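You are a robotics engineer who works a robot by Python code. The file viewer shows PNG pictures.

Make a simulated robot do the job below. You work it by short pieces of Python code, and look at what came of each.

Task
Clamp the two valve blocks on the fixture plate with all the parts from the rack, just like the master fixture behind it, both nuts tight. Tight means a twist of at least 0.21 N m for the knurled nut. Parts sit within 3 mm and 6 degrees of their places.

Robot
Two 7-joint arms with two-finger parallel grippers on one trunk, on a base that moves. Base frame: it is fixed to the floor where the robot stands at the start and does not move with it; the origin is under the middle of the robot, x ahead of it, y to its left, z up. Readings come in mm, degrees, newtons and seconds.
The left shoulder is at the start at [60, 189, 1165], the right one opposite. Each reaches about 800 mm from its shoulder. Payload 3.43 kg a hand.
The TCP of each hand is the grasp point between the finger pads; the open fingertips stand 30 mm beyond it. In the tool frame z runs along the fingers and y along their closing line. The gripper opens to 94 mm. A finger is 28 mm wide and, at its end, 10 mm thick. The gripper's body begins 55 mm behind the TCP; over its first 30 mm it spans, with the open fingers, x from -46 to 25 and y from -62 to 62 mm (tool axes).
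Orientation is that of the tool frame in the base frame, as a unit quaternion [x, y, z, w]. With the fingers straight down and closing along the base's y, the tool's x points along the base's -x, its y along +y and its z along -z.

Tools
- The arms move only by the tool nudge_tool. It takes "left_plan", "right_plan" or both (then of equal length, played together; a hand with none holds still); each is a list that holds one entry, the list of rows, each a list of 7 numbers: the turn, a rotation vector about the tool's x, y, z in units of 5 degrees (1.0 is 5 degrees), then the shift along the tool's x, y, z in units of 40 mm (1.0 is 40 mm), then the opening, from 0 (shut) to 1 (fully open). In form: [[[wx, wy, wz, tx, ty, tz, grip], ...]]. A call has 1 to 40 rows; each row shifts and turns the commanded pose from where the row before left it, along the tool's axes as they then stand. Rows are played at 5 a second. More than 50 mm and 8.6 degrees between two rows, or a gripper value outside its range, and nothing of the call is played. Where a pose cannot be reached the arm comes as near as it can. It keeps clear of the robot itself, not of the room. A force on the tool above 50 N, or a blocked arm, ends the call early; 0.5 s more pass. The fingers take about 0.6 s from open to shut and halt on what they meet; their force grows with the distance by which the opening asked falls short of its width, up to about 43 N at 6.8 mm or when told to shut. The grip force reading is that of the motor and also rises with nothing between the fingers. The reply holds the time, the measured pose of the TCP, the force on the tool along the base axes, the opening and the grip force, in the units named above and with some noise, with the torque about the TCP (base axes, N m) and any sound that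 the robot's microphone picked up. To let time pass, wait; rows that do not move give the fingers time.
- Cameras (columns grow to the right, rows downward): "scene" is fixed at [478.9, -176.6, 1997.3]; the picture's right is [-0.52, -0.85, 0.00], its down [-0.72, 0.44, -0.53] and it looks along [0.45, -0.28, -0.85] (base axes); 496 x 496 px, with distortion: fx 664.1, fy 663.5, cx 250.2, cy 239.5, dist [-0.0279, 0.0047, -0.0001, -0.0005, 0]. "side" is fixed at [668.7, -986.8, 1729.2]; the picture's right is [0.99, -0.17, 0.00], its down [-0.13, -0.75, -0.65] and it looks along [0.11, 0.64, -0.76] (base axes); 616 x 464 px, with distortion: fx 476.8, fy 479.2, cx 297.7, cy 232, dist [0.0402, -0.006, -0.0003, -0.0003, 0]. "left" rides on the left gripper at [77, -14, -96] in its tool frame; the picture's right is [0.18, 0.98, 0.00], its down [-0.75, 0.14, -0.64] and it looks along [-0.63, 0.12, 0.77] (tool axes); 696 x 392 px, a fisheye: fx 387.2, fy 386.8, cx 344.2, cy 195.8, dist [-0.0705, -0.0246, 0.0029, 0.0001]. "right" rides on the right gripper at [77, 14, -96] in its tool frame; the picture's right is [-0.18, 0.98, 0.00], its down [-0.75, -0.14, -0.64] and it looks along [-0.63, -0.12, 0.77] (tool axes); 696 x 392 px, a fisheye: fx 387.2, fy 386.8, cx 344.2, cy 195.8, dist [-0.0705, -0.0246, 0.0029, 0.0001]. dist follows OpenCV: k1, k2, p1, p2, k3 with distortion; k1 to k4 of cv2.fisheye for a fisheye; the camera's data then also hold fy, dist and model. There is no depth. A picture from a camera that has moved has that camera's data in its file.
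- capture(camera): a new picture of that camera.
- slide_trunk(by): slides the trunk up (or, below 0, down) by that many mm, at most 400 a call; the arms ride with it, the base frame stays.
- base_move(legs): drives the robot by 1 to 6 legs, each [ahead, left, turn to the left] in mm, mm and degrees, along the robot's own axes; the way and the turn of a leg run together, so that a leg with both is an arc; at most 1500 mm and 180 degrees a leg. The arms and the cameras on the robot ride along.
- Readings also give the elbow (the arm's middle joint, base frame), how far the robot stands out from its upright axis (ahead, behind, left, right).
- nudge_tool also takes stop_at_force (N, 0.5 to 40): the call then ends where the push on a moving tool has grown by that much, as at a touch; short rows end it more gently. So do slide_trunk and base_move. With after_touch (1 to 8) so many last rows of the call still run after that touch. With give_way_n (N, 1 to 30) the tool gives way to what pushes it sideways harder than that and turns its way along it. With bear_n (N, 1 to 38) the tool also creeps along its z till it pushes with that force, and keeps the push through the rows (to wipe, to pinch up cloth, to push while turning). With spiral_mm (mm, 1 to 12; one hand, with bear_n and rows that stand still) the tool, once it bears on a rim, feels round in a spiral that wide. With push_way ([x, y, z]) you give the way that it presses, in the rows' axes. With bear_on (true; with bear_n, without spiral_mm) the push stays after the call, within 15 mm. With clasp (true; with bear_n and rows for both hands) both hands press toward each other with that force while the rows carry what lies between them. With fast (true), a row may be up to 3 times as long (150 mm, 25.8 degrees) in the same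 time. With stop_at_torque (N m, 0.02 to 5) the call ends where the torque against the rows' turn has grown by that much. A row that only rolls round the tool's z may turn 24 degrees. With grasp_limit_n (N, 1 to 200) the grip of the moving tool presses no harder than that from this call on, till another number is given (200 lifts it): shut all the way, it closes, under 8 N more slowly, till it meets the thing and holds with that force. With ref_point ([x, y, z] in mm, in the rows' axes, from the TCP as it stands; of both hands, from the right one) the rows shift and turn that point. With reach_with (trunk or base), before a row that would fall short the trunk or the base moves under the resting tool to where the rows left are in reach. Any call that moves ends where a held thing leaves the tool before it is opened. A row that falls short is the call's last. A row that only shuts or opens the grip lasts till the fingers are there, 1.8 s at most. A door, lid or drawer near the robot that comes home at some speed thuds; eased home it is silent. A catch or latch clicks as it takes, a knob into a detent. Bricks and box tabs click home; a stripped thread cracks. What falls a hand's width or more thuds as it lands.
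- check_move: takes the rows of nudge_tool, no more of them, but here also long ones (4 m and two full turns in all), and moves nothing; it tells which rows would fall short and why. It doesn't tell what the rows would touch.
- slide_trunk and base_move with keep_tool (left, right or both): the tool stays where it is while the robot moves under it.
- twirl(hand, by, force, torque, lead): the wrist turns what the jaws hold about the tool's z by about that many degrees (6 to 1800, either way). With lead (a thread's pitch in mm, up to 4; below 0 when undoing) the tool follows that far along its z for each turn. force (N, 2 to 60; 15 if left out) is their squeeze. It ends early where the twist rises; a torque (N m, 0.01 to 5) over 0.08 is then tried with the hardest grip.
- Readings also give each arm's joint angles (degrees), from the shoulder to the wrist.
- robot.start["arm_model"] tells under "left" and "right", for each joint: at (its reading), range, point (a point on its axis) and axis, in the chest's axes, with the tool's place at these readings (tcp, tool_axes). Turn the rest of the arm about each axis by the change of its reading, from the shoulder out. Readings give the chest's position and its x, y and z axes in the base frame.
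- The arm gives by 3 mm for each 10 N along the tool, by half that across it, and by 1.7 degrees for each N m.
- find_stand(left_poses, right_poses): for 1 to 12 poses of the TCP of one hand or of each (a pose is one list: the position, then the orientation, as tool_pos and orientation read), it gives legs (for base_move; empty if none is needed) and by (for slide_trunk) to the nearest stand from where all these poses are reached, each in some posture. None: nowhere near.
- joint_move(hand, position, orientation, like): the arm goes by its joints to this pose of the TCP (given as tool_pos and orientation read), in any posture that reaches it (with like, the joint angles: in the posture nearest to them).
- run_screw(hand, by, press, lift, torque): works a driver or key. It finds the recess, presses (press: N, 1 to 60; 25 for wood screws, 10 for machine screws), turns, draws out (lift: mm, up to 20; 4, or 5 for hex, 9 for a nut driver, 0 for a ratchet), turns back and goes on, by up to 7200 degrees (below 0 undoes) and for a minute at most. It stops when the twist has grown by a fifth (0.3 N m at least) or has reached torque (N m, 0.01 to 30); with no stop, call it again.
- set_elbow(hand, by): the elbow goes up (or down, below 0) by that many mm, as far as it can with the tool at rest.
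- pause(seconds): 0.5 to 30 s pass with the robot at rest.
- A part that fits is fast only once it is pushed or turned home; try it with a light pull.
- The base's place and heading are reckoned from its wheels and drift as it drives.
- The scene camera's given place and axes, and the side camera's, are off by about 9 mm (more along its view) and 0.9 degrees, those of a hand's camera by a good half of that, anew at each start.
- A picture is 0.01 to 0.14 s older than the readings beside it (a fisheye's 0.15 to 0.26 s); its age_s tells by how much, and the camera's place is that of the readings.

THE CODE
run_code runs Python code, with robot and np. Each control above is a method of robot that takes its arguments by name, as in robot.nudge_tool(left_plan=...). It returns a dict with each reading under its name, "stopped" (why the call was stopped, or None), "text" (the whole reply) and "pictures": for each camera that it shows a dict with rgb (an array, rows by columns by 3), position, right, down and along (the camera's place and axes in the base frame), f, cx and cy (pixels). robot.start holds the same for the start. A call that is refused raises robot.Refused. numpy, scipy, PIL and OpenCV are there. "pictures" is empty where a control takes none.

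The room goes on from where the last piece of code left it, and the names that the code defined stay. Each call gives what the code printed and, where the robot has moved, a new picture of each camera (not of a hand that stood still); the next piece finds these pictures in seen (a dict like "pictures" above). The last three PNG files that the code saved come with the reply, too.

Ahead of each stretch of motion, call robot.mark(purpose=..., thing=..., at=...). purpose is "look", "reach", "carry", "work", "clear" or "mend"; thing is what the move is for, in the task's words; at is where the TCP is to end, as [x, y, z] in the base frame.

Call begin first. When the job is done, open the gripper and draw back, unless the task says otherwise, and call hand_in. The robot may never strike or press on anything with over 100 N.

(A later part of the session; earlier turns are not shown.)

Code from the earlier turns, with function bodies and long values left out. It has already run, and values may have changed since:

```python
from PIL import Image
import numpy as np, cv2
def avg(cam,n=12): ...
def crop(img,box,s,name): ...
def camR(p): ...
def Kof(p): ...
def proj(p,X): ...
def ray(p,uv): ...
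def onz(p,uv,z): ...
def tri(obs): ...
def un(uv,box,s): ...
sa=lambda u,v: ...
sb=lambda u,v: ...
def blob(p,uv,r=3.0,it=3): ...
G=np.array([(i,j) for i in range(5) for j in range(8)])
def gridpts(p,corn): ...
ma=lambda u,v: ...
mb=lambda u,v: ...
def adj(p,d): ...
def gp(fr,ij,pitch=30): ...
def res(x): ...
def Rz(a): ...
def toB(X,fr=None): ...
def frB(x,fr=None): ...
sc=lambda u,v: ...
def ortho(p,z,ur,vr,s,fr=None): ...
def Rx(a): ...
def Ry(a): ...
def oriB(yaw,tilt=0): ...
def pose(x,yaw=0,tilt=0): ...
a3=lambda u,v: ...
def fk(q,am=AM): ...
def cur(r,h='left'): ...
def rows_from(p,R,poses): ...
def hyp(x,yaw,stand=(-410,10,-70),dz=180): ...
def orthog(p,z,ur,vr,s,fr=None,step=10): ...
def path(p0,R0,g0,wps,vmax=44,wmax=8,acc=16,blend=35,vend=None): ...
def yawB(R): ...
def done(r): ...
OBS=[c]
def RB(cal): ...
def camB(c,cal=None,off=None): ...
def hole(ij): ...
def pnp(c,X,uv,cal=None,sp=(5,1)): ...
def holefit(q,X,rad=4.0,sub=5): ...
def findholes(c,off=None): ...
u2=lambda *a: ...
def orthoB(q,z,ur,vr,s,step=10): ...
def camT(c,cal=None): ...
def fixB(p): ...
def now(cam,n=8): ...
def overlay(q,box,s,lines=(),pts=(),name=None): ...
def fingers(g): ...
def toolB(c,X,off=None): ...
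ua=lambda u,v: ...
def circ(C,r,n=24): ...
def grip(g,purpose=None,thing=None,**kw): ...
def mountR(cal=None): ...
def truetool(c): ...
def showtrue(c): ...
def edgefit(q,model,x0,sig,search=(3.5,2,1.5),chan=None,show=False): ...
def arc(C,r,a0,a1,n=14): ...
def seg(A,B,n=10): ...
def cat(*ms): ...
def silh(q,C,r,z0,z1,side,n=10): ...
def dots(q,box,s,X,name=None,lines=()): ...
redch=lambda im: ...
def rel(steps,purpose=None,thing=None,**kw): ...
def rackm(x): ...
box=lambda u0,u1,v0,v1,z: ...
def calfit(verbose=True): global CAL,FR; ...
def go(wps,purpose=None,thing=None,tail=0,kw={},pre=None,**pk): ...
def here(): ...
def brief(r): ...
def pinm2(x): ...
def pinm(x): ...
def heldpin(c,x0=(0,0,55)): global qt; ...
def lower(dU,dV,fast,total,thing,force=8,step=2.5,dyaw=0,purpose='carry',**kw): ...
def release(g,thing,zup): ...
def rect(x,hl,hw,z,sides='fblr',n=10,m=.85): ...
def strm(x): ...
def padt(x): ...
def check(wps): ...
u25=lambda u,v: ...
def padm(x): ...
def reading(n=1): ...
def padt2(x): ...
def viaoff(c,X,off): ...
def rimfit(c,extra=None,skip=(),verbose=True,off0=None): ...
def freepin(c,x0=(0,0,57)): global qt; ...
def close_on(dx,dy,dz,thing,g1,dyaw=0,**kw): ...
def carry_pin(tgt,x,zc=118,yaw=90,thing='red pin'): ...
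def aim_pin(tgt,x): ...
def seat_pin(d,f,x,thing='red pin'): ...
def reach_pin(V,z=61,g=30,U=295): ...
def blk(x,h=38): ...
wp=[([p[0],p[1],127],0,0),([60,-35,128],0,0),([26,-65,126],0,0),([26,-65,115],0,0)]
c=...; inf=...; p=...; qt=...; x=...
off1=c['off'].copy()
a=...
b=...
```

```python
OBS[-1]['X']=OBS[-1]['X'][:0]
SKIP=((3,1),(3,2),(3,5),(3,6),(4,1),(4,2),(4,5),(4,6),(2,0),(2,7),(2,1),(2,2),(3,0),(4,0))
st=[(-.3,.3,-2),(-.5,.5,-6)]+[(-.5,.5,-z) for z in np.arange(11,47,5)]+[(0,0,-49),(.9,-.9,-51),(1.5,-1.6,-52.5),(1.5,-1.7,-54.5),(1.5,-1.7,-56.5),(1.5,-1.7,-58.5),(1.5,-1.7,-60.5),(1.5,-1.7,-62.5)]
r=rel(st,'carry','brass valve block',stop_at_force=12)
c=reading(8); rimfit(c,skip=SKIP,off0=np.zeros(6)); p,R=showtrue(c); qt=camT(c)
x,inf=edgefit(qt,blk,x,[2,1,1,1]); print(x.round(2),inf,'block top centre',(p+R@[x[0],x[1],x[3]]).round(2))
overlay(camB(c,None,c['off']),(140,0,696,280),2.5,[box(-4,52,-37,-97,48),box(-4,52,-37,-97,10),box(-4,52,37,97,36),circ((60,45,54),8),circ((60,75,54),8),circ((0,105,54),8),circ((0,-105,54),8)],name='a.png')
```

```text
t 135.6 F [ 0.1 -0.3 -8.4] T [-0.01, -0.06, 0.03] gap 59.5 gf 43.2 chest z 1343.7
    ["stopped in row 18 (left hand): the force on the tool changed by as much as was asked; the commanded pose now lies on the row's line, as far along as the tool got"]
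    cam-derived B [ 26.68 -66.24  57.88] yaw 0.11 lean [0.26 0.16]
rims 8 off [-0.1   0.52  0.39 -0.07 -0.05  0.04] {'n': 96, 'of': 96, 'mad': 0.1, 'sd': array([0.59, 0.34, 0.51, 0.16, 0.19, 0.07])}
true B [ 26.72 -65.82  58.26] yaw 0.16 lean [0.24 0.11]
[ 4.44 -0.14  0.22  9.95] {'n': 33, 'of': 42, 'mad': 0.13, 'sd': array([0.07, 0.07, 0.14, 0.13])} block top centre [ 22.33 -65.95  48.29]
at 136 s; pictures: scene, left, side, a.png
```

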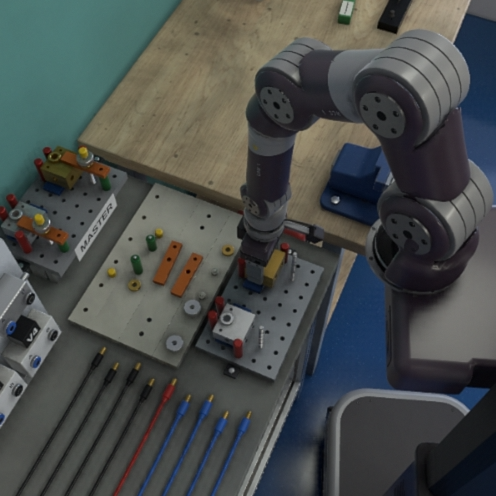

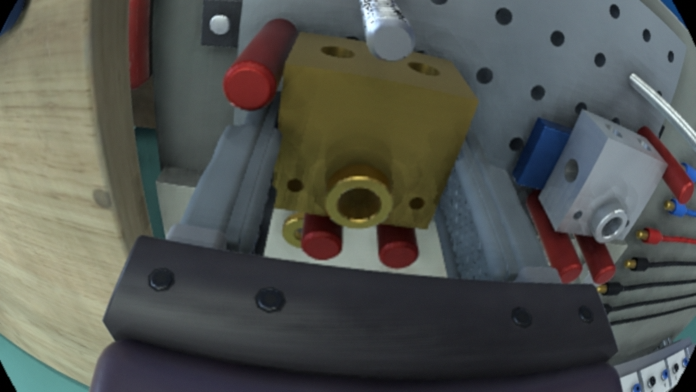

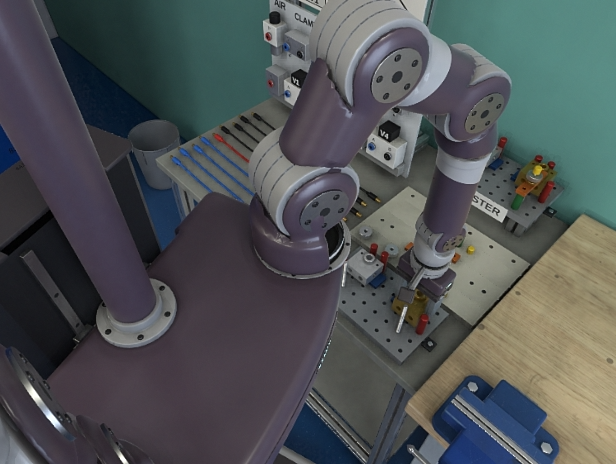

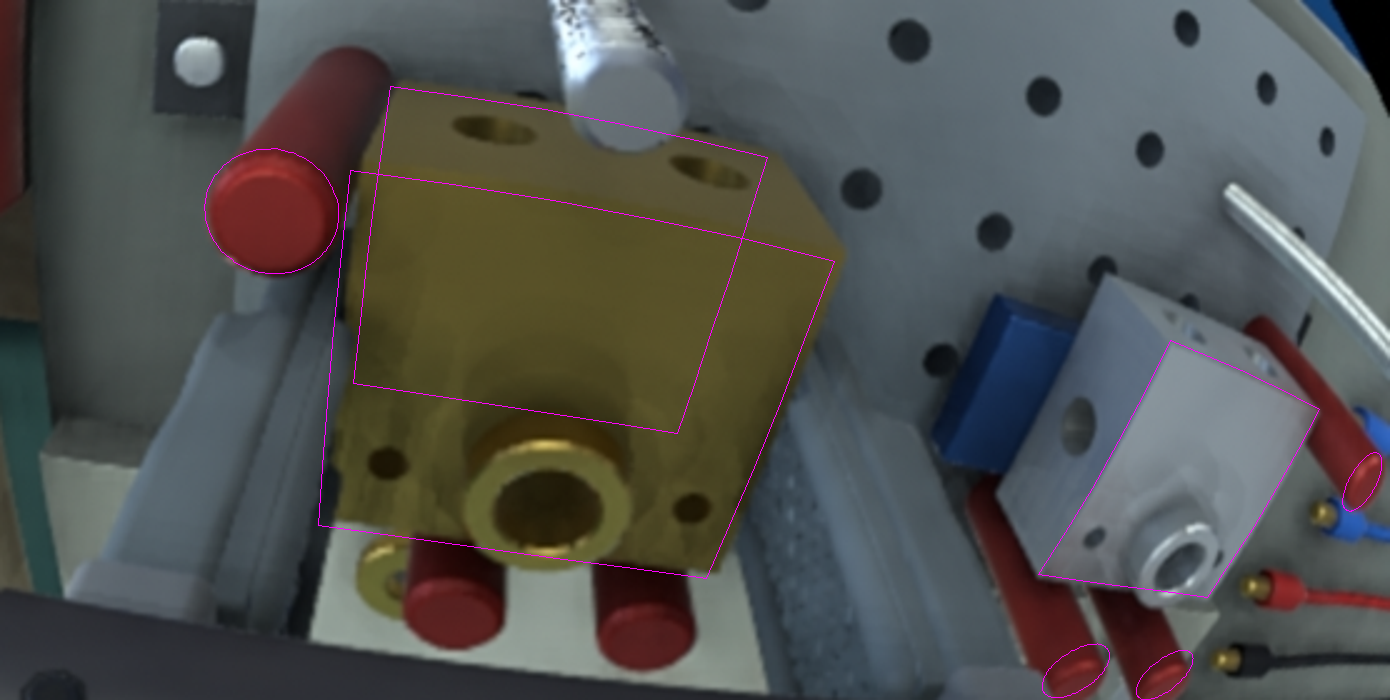

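```python
r=rel([(.9,-.6,0),(1.5,-1.0,0),(1.5,-1.0,0),(1.5,-1.0,-1.5),(1.5,-1.0,-3),(1.5,-1.0,-3)],'carry','brass valve block')
c=reading(8); rimfit(c,skip=SKIP,off0=np.zeros(6)); p,R=showtrue(c); qt=camT(c)
x,inf=edgefit(qt,blk,x,[2,1,1,1]); print(x.round(2),inf,'block top centre',(p+R@[x[0],x[1],x[3]]).round(2))
overlay(camB(c,None,c['off']),(140,0,696,280),2.5,[box(-4,52,-37,-97,48),box(-4,52,-37,-97,10),circ((60,-45,54),8),circ((60,-75,54),8),circ((0,-105,54),8)],name='a.png')
```

```text
t 136.8 F [0.4 0.4 0. ] T [-0.18, -0.19, 0.0] gap 59.5 gf 42.7 chest z 1342.1
    cam-derived B [ 28.74 -67.43  57.49] yaw 0.04 lean [ 0.22 -0.01]
rims 9 off [-0.61  0.66  0.62  0.12 -0.01  0.04] {'n': 102, 'of': 105, 'mad': 0.1, 'sd': array([0.45, 0.33, 0.46, 0.15, 0.15, 0.06])}
true B [ 28.2  -66.53  58.1 ] yaw 0.09 lean [0.16 0.13]
[ 4.43 -0.06  0.22 10.02] {'n': 34, 'of': 42, 'mad': 0.17, 'sd': array([0.07, 0.07, 0.14, 0.13])} block top centre [ 23.8  -66.57  48.06]
at 137 s; pictures: scene, side, a.png
```

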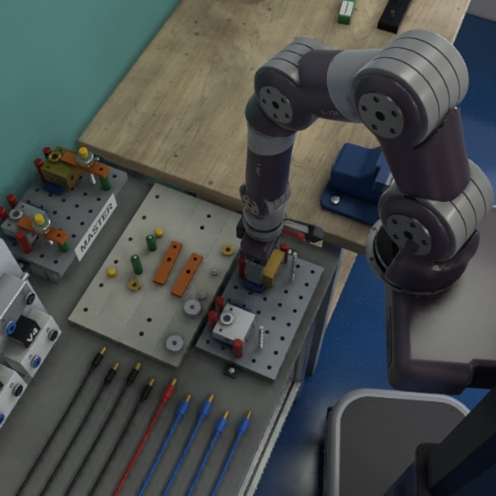

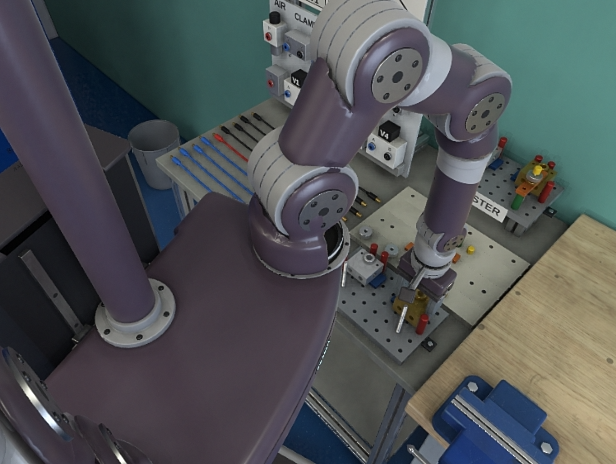

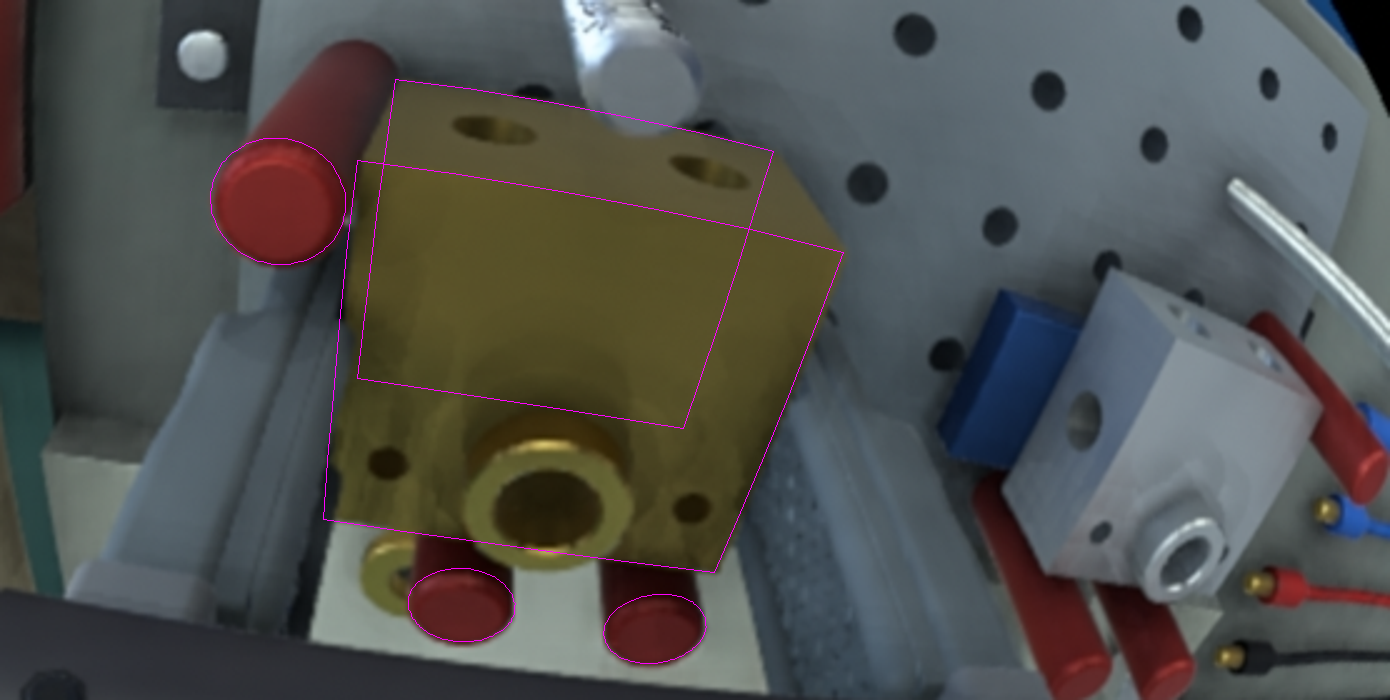

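```python
grch=lambda im: 60*(np.log(im[...,1]+8)-np.log((im[...,0]+im[...,2])/2+8))
def postm(h,free=True):
    def m(x):
        ms=[arc((x[0],x[1],x[2]),7.6,-60 if free else -40,65),silh(qt,x,7.6,x[2]-2,x[2]-(h-8 if free else 16),1),arc((x[0],x[1],x[2]-h+.5),7.6,115,150,6),arc((x[0],x[1],x[2]-h+.5),7.6,195,245 if free else 205,6)]
        if free: ms.append(silh(qt,x,7.6,x[2]-2,x[2]-h+8,-1))
        return cat(*ms)
    return m
def fitpost(c,h,x0,free=True):
    global qt
    qt=camT(c); best=None
    for dx in ((-3,0,3) if free else (0,)):
      for dy in ((-2.5,0,2.5) if free else (0,)):
        x,inf=edgefit(qt,postm(h,free),np.array(x0)+[dx,dy,0],[4,4,3] if free else [3,1,1],chan=grch,search=(4,2,1.5)); sc=inf['n']-20*inf['mad']
        if best is None or sc>best[0]: best=(sc,x,inf)
    print('post in tool',best[1].round(2),best[2]); dots(qt,(200,0,560,260),3.6,postm(h,free)(best[1])[0],'a.png'); return best[1]
p,y=release(70,'brass valve block',105)
wp=[([p[0],p[1],108],0,70),([205,-34,100],0,30),([244.5,-28,92],0,28),([244.5,-28,51],0,28)]
if check(wp):
    r=go(wp,'reach','short green post',blend=25,tail=2)
    c=reading(8); x=fitpost(c,36,(0,0,52))
```

```text
t 138.1 F [-0.7 -0.4  0.5] T [0.02, 0.03, -0.03] gap 69.8 gf 0.0 chest z 1342.1
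    cam-derived B [ 27.34 -67.66  58.56] yaw 0.11 lean [0.08 0.19]
11 every row is in reach
t 140.8 F [ 0.3 -0.2 -0.9] T [0.0, 0.02, 0.0] gap 28.4 gf 0.1 chest z 1342.0
    cam-derived B [245.38 -25.92  45.43] yaw -0.32 lean [0.04 0.31]
post in tool [ 3.83 -2.5  43.18] {'n': 40, 'of': 46, 'mad': 0.27, 'sd': array([0.18, 0.07, 0.29])}
at 141 s; pictures: scene, left, side, a.png
```

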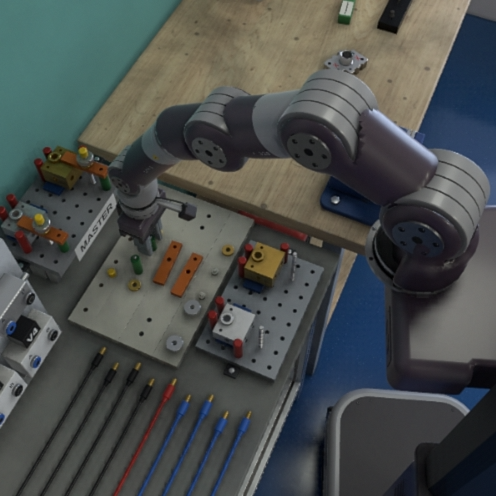

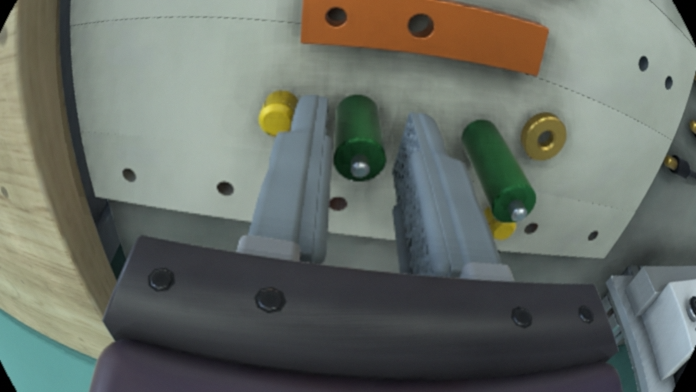

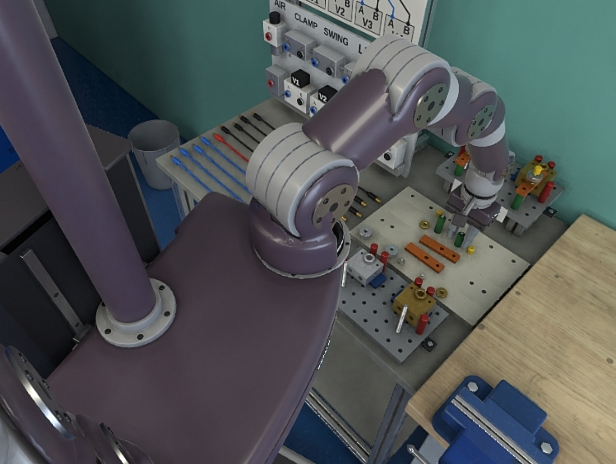

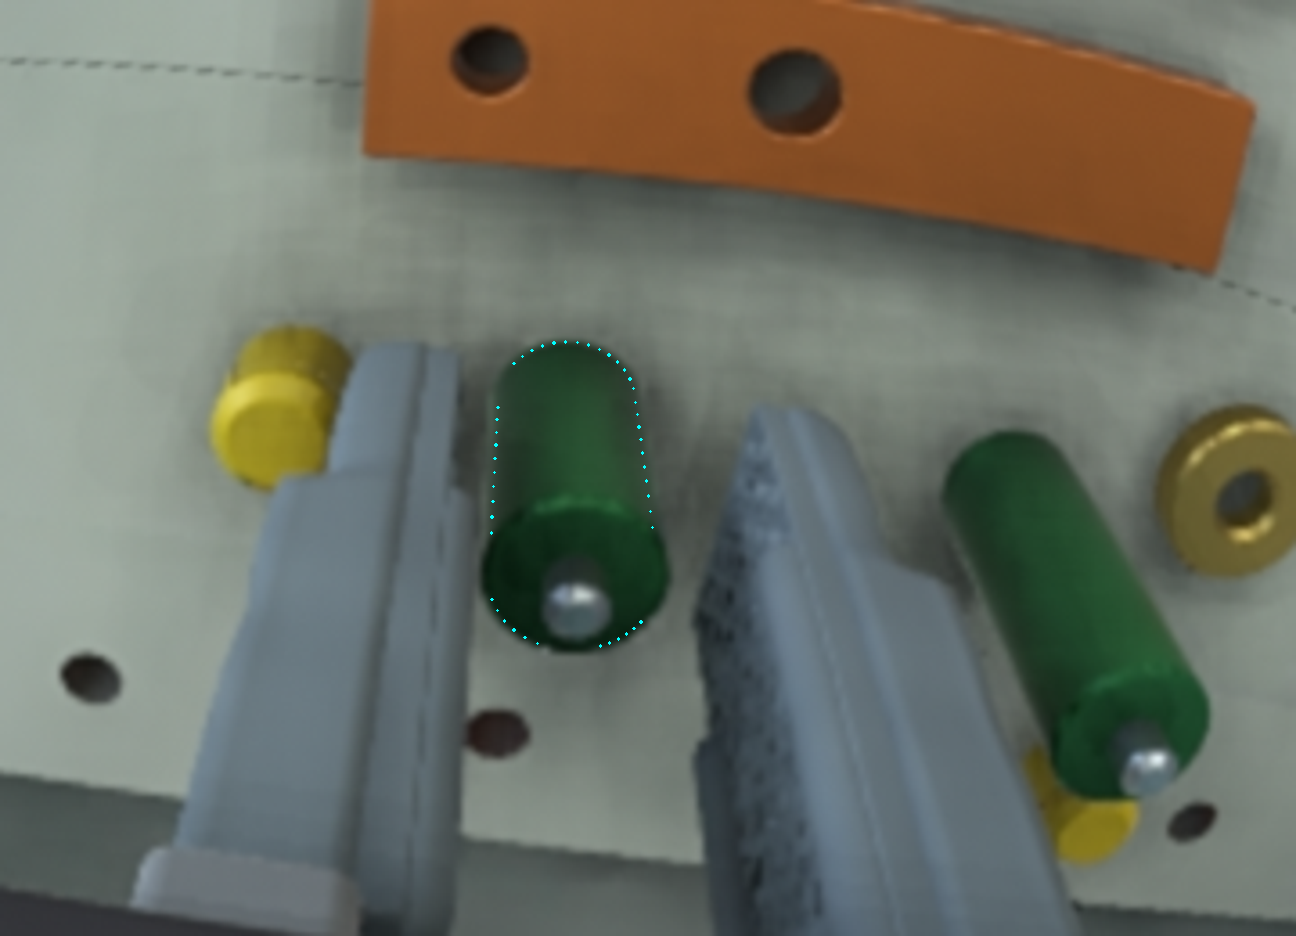

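```python
RH=[(295,v,-2.2) for v in (140,84,28,-28,-84,-140)]+[(177.8,s*v,-2.2) for s in(1,-1) for v in (110,140)]
def rackfit(c,pts,r=3.93):
    X,T=cat(*[arc(h,r,0,330,12) for h in pts])
    off,inf=edgefit(camB(c),lambda x:(viaoff(c,X,x),T),np.zeros(6),[3,3,3,.25,.25,.25],search=(5,2.5,1.5),chan=lambda im: im.mean(2))
    c['off']=off; print('rack off',off.round(2),inf)
rackfit(c,[RH[i] for i in (0,1,3,4,5,6,7)]); p,R=showtrue(c)
q=camB(c,None,c['off'])
def pB(x,C,a): return cat(arc((*C,x[2]),x[4],a-60,a+60),silh(q,C,x[4],3,25,1),silh(q,C,x[4],3,25,-1),arc((*C,x[3]),x[4],a+95,a+150,7),arc((*C,x[3]),x[4],a+215,a+265,7))
for V,h in ((-28,33.6),(28,45.6)):
    d=q['position'][:2]-[245,V]; a=np.degrees(np.arctan2(d[1],d[0]))
    x2,inf=edgefit(q,lambda x:pB(x,x[:2],a),[245,V,-2,h,7.8],[2,2,.5,3,.5],chan=grch); print(x2.round(2),inf,'in tool',(([*x2[:2],x2[2]]-p)@R).round(2))
overlay(q,(60,0,696,280),2.2,[circ(h,4) for h in RH]+[circ((245,-28,z),8) for z in (-2,33.5)]+[circ((245,28,z),8) for z in (-2,45.5)],name='a.png')
```

```text
rack off [ 1.3  -0.22  0.78  0.01  0.21 -0.07] {'n': 84, 'of': 84, 'mad': 0.47, 'sd': array([0.42, 0.41, 0.22, 0.08, 0.11, 0.08])}
true B [246.4  -26.23  45.65] yaw -0.39 lean [-0.24  0.34]
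[244.96 -27.93  -1.99  33.77   8.16] {'n': 43, 'of': 48, 'mad': 0.28, 'sd': array([0.26, 0.07, 0.49, 0.46, 0.07])} in tool [ 1.22 -1.98 47.64]
[245.13  28.17  -1.97  45.43   8.23] {'n': 48, 'of': 48, 'mad': 0.13, 'sd': array([0.25, 0.26, 0.49, 0.36, 0.05])} in tool [ 1.45 54.11 47.95]
at 141 s; pictures: a.png
```

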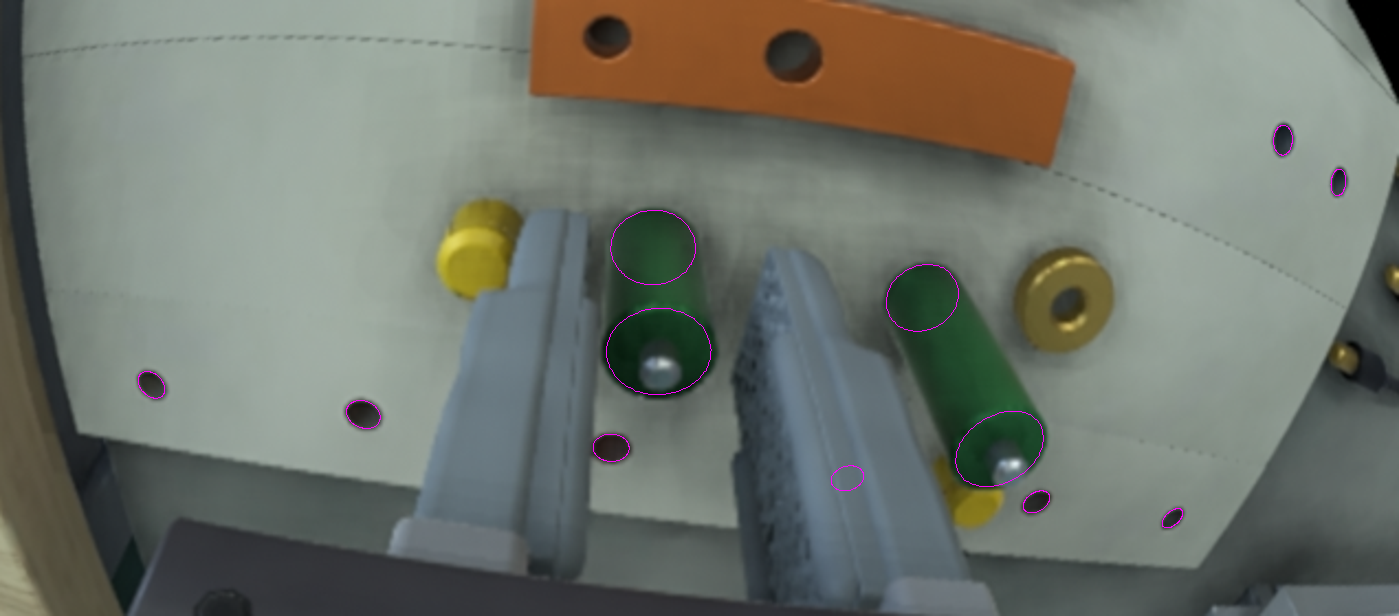

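```python
def postm(h,free=True):
    def m(x):
        ms=[arc((x[0],x[1],x[2]),8.2,-60 if free else -35,65),silh(qt,x,8.2,x[2]-2,x[2]-(h-8 if free else 14),1),arc((x[0],x[1],x[2]-h),8.2,115,145,6),arc((x[0],x[1],x[2]-h),8.2,197,245 if free else 205,6)]
        if free: ms.append(silh(qt,x,8.2,x[2]-2,x[2]-h+8,-1))
        return cat(*ms)
    return m
r=close_on(0,-2,0,'short green post',23)
c=reading(8); x=fitpost(c,35.8,(1.2,0,47.6),False); xr=x.copy()
p,y=here()
wp=[([p[0],p[1],125],0,0),([-35,32,127],0,0),([-59,74,122],0,0),([-59,74,x[2]+21],0,0)]
if check(wp):
    r=go(wp,'carry','short green post',blend=28,tail=2); print(r['left_joint angles'])
    c=reading(8); rimfit(c,skip=SKIP,off0=np.zeros(6)); p,R=showtrue(c); x=fitpost(c,35.8,x,False); print('foot',(p+R@x).round(2),(p+R@xr).round(2))
    overlay(camB(c,None,c.get('off')),(0,0,696,280),2,[circ(hole(g),4) for g in G],name='b.png')
```

```text
t 141.6 F [0.7 0.2 0.6] T [-0.03, 0.05, -0.01] gap 16.6 gf 43.1 chest z 1342.0
    cam-derived B [244.69 -29.05  46.65] yaw -0.37 lean [-0.11  0.39]
post in tool [-0.38  0.23 50.54] {'n': 35, 'of': 36, 'mad': 0.34, 'sd': array([0.24, 0.11, 0.46])}
14 every row is in reach
t 145.8 F [ 0.6 -0.4 -0.1] T [0.0, 0.03, -0.01] gap 16.6 gf 43.1 chest z 1343.1
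    cam-derived B [-57.2   73.39  70.66] yaw 0.14 lean [ 0.14 -0.12]
[91.8, 18.9, 88.0, 84.9, -0.9, -11.9, -19.9]
rims 19 off [-1.3  -0.63 -0.6   0.01 -0.09  0.02] {'n': 214, 'of': 215, 'mad': 0.11, 'sd': array([0.17, 0.24, 0.18, 0.06, 0.06, 0.04])}
true B [-58.27  72.77  70.28] yaw 0.15 lean [ 0.17 -0.09]
post in tool [ 0.27  0.01 49.46] {'n': 30, 'of': 36, 'mad': 0.22, 'sd': array([0.26, 0.12, 0.49])}
foot [-58.39  72.71  20.82] [-57.74  72.93  19.74]
at 146 s; pictures: scene, left, side, a.png, b.png
```

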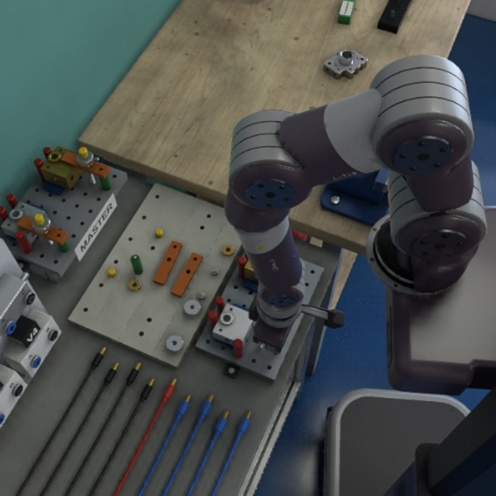

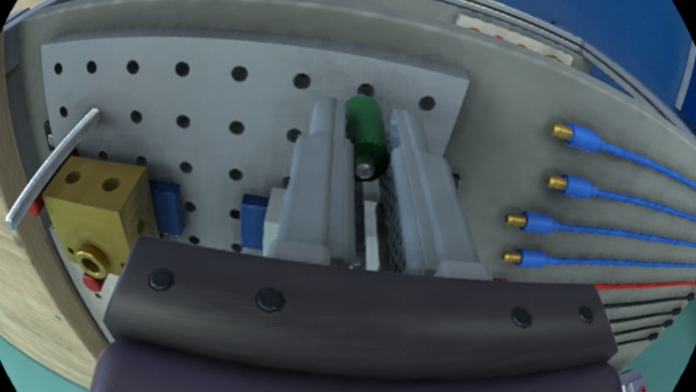

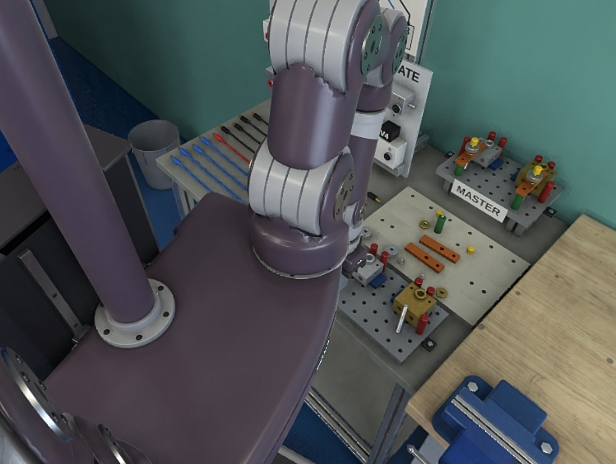

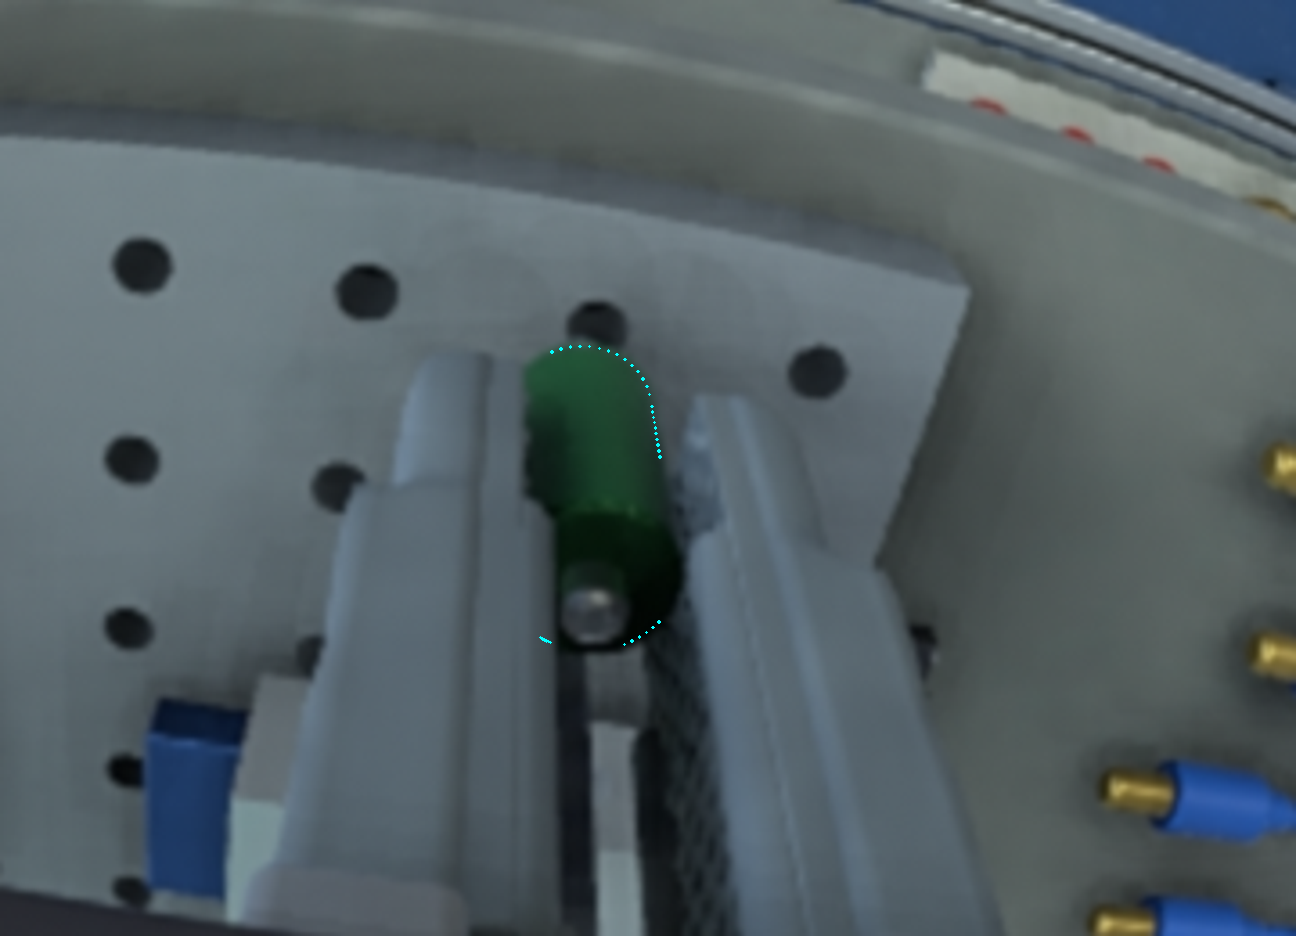

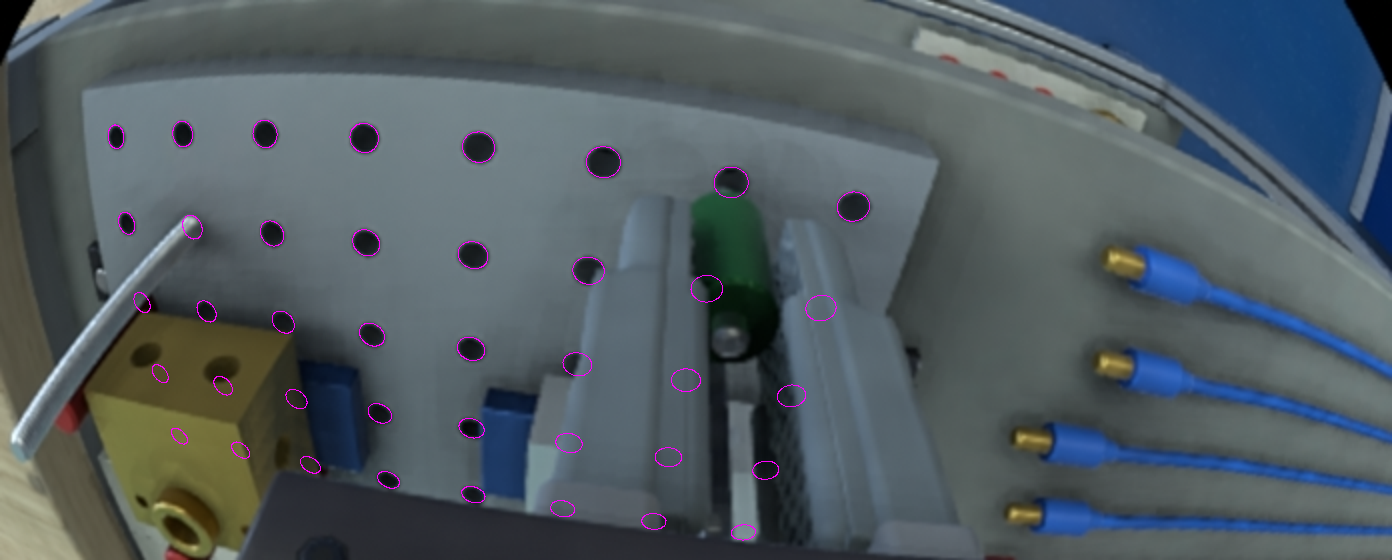

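```python
r=lower(-1.8,2.2,2,25.5,'short green post',force=10)
c=reading(8); rimfit(c,skip=SKIP,off0=c['off']); p,R=showtrue(c); x=fitpost(c,35.8,x,False); print('foot',(p+R@x).round(2),(p+R@xr).round(2))
```

```text
t 148.3 F [0.9 1.2 6.8] T [0.02, 0.03, -0.01] gap 16.6 gf 42.7 chest z 1343.9
    cam-derived B [-59.3   75.25  49.52] yaw 0.13 lean [0.15 0.07]
Traceback (most recent call last):
  File "code70", line 3, in <module>
    c=reading(8); rimfit(c,skip=SKIP,off0=c['off']); p,R=showtrue(c); x=fitpost(c,35.8,x,False); print('foot',(p+R@x).round(2),(p+R@xr).round(2))
                                          ~^^^^^^^
KeyError: 'off'
at 148 s; pictures: scene, left, side
```

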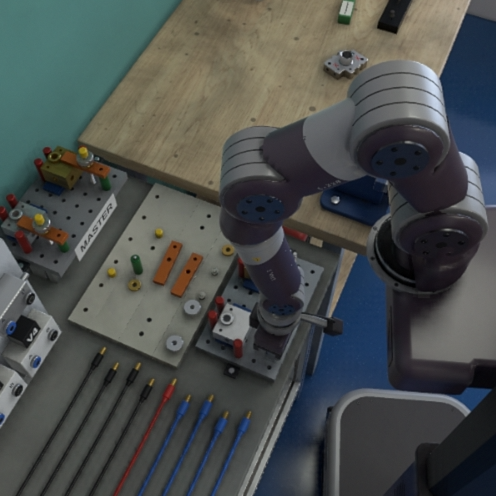

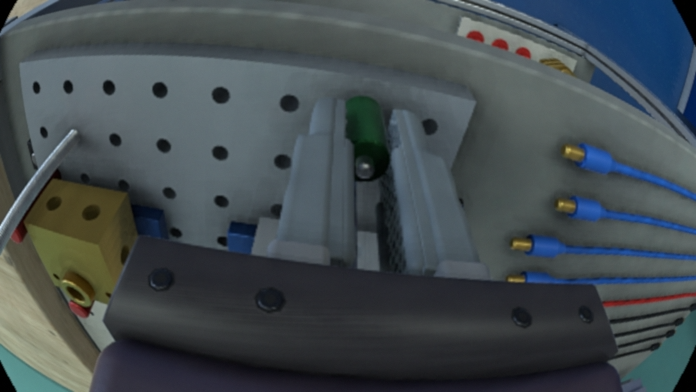

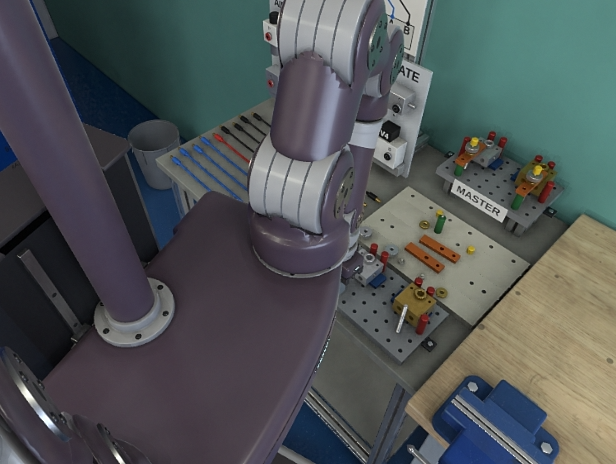

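```python
rimfit(c,skip=SKIP,off0=np.array([-1,-.5,-.5,0,0,0])); p,R=showtrue(c); x=fitpost(c,35.8,x,False); f=p+R@x; print('foot',f.round(2))
if abs(f[2])<2 and np.hypot(f[0]+60,f[1]-75)<1.5:
    p,y=release(30,'short green post',125)
    wp=[([p[0],p[1],130],0,30),([205,33,112],0,30),([245,28,103],0,30),([245,28,60],0,30)]
    if check(wp):
        r=go(wp,'reach','tall green post',blend=22,tail=2)
        c=reading(8); x=fitpost(c,47.4,(0,0,toB(c['p'])[2]+2))
```

```text
rims 15 off [-0.63  1.08 -0.82 -0.34 -0.01 -0.07] {'n': 172, 'of': 175, 'mad': 0.11, 'sd': array([0.19, 0.22, 0.2 , 0.06, 0.07, 0.04])}
true B [-59.83  75.65  48.7 ] yaw 0.06 lean [ 0.09 -0.24]
post in tool [ 0.33 -0.1  49.26] {'n': 30, 'of': 36, 'mad': 0.33, 'sd': array([0.23, 0.12, 0.45])}
foot [-60.08  75.34  -0.56]
t 149.5 F [-0.5 -0.2  0. ] T [0.0, 0.01, 0.0] gap 30.4 gf 0.0 chest z 1343.7
    cam-derived B [-59.52  74.94  49.32] yaw 0.18 lean [ 0.2  -0.19]
13 every row is in reach
t 153.5 F [0.1 1.5 0.3] T [0.01, -0.01, 0.01] gap 30.4 gf 0.1 chest z 1345.5
    cam-derived B [244.92  25.96  56.43] yaw 0.10 lean [-0.09 -0.16]
post in tool [-0.22  0.88 57.37] {'n': 42, 'of': 46, 'mad': 0.16, 'sd': array([0.15, 0.06, 0.24])}
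at 153 s; pictures: scene, left, side, a.png
```

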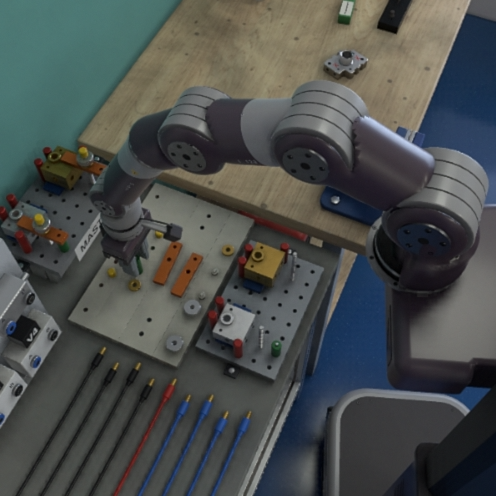

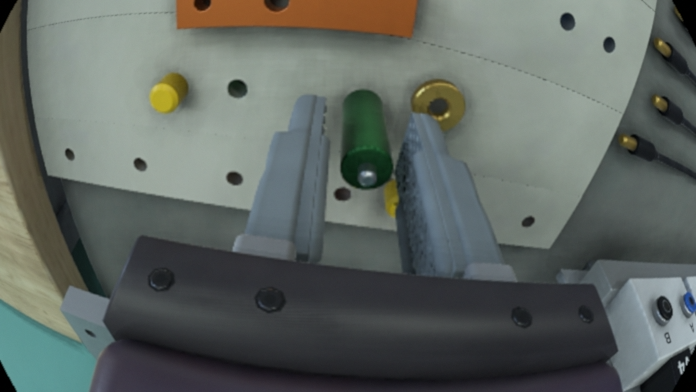

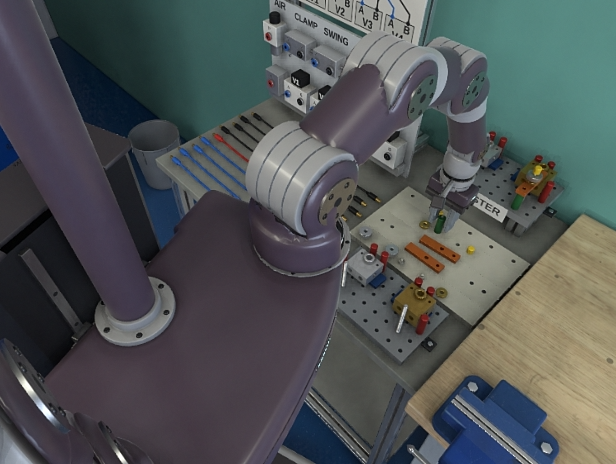

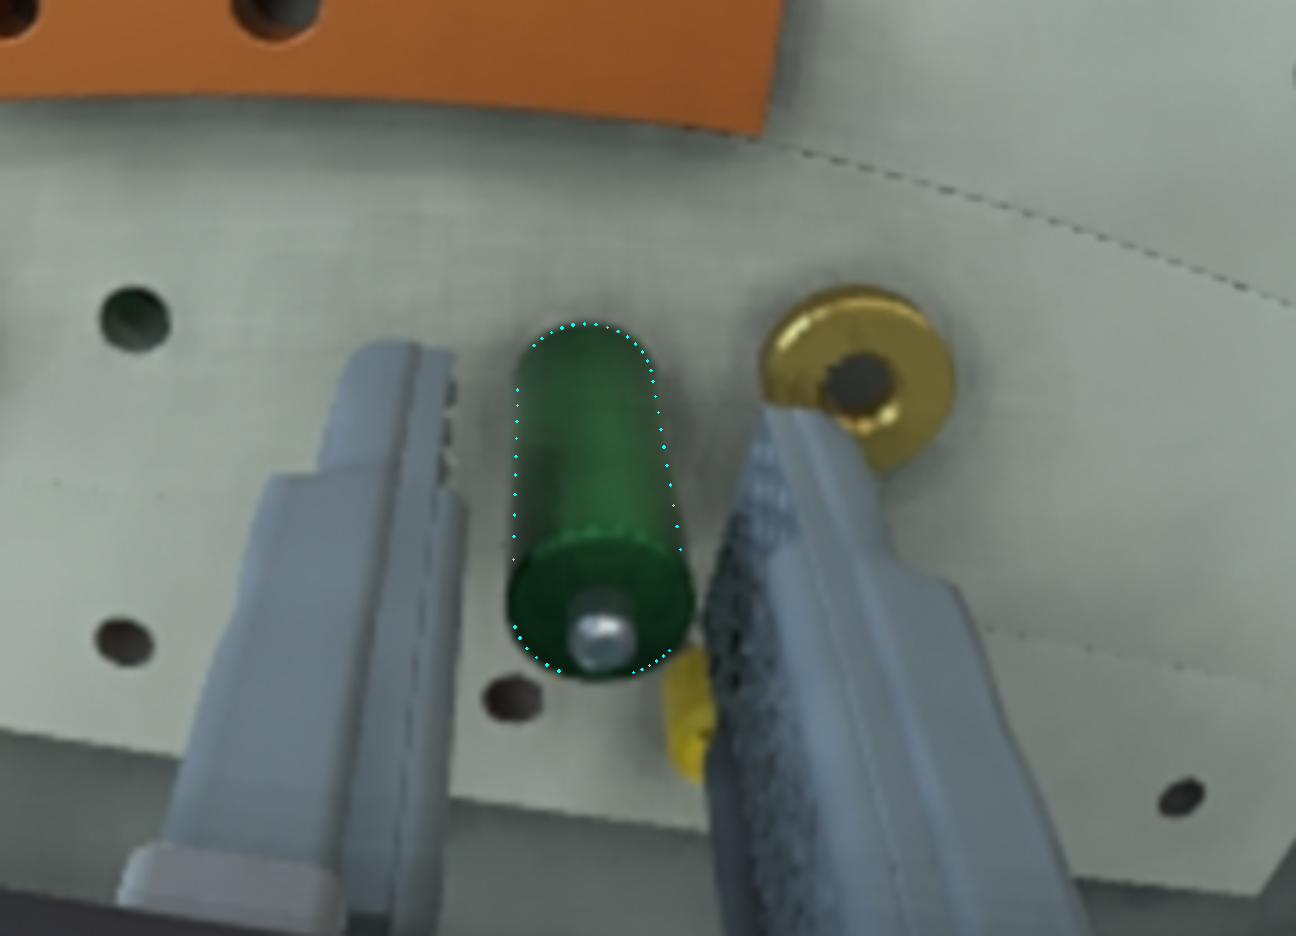

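```python
r=close_on(0,x[1],0,'tall green post',24)
c=reading(8); x=fitpost(c,47.4,(x[0],0,x[2]),False); xr=x.copy()
p,y=here()
wp=[([p[0],p[1],135],0,0),([-35,-32,139],0,0),([-60,-75,134],0,0),([-60,-75,x[2]+21],0,0)]
if check(wp):
    r=go(wp,'carry','tall green post',blend=28,tail=2); print(r['left_joint angles'])
    c=reading(8); rimfit(c,skip=SKIP+((0,1),),off0=np.zeros(6)); p,R=showtrue(c); x=fitpost(c,47.4,x,False); print('foot',(p+R@x).round(2),(p+R@xr).round(2))
    overlay(camB(c,None,c.get('off')),(0,0,696,280),2,[circ(hole(g),4) for g in G],name='b.png')
```

```text
t 154.6 F [ 0.2 -0.2 -0.3] T [0.01, 0.01, 0.0] gap 16.6 gf 42.8 chest z 1345.5
    cam-derived B [244.27  26.9   56.08] yaw 0.08 lean [-0.36 -0.16]
post in tool [-0.79  0.12 58.5 ] {'n': 30, 'of': 36, 'mad': 0.14, 'sd': array([0.21, 0.11, 0.41])}
14 every row is in reach
t 158.5 F [-0.3 -0.1 -1. ] T [-0.01, 0.02, -0.01] gap 16.6 gf 43.1 chest z 1344.9
    cam-derived B [-58.87 -72.35  77.78] yaw 0.19 lean [0.34 0.12]
[42.6, 13.9, 91.9, 82.0, 1.2, -8.0, 27.2]
rims 12 off [-1.13 -0.37  1.24 -0.03 -0.16 -0.07] {'n': 138, 'of': 138, 'mad': 0.1, 'sd': array([0.43, 0.3 , 0.3 , 0.08, 0.14, 0.05])}
true B [-59.62 -72.89  79.25] yaw 0.12 lean [0.43 0.11]
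post in tool [-0.37  0.   57.81] {'n': 29, 'of': 36, 'mad': 0.11, 'sd': array([0.22, 0.11, 0.4 ])}
foot [-58.81 -72.78  21.45] [-58.39 -72.66  20.76]
at 159 s; pictures: scene, left, side, a.png, b.png
```

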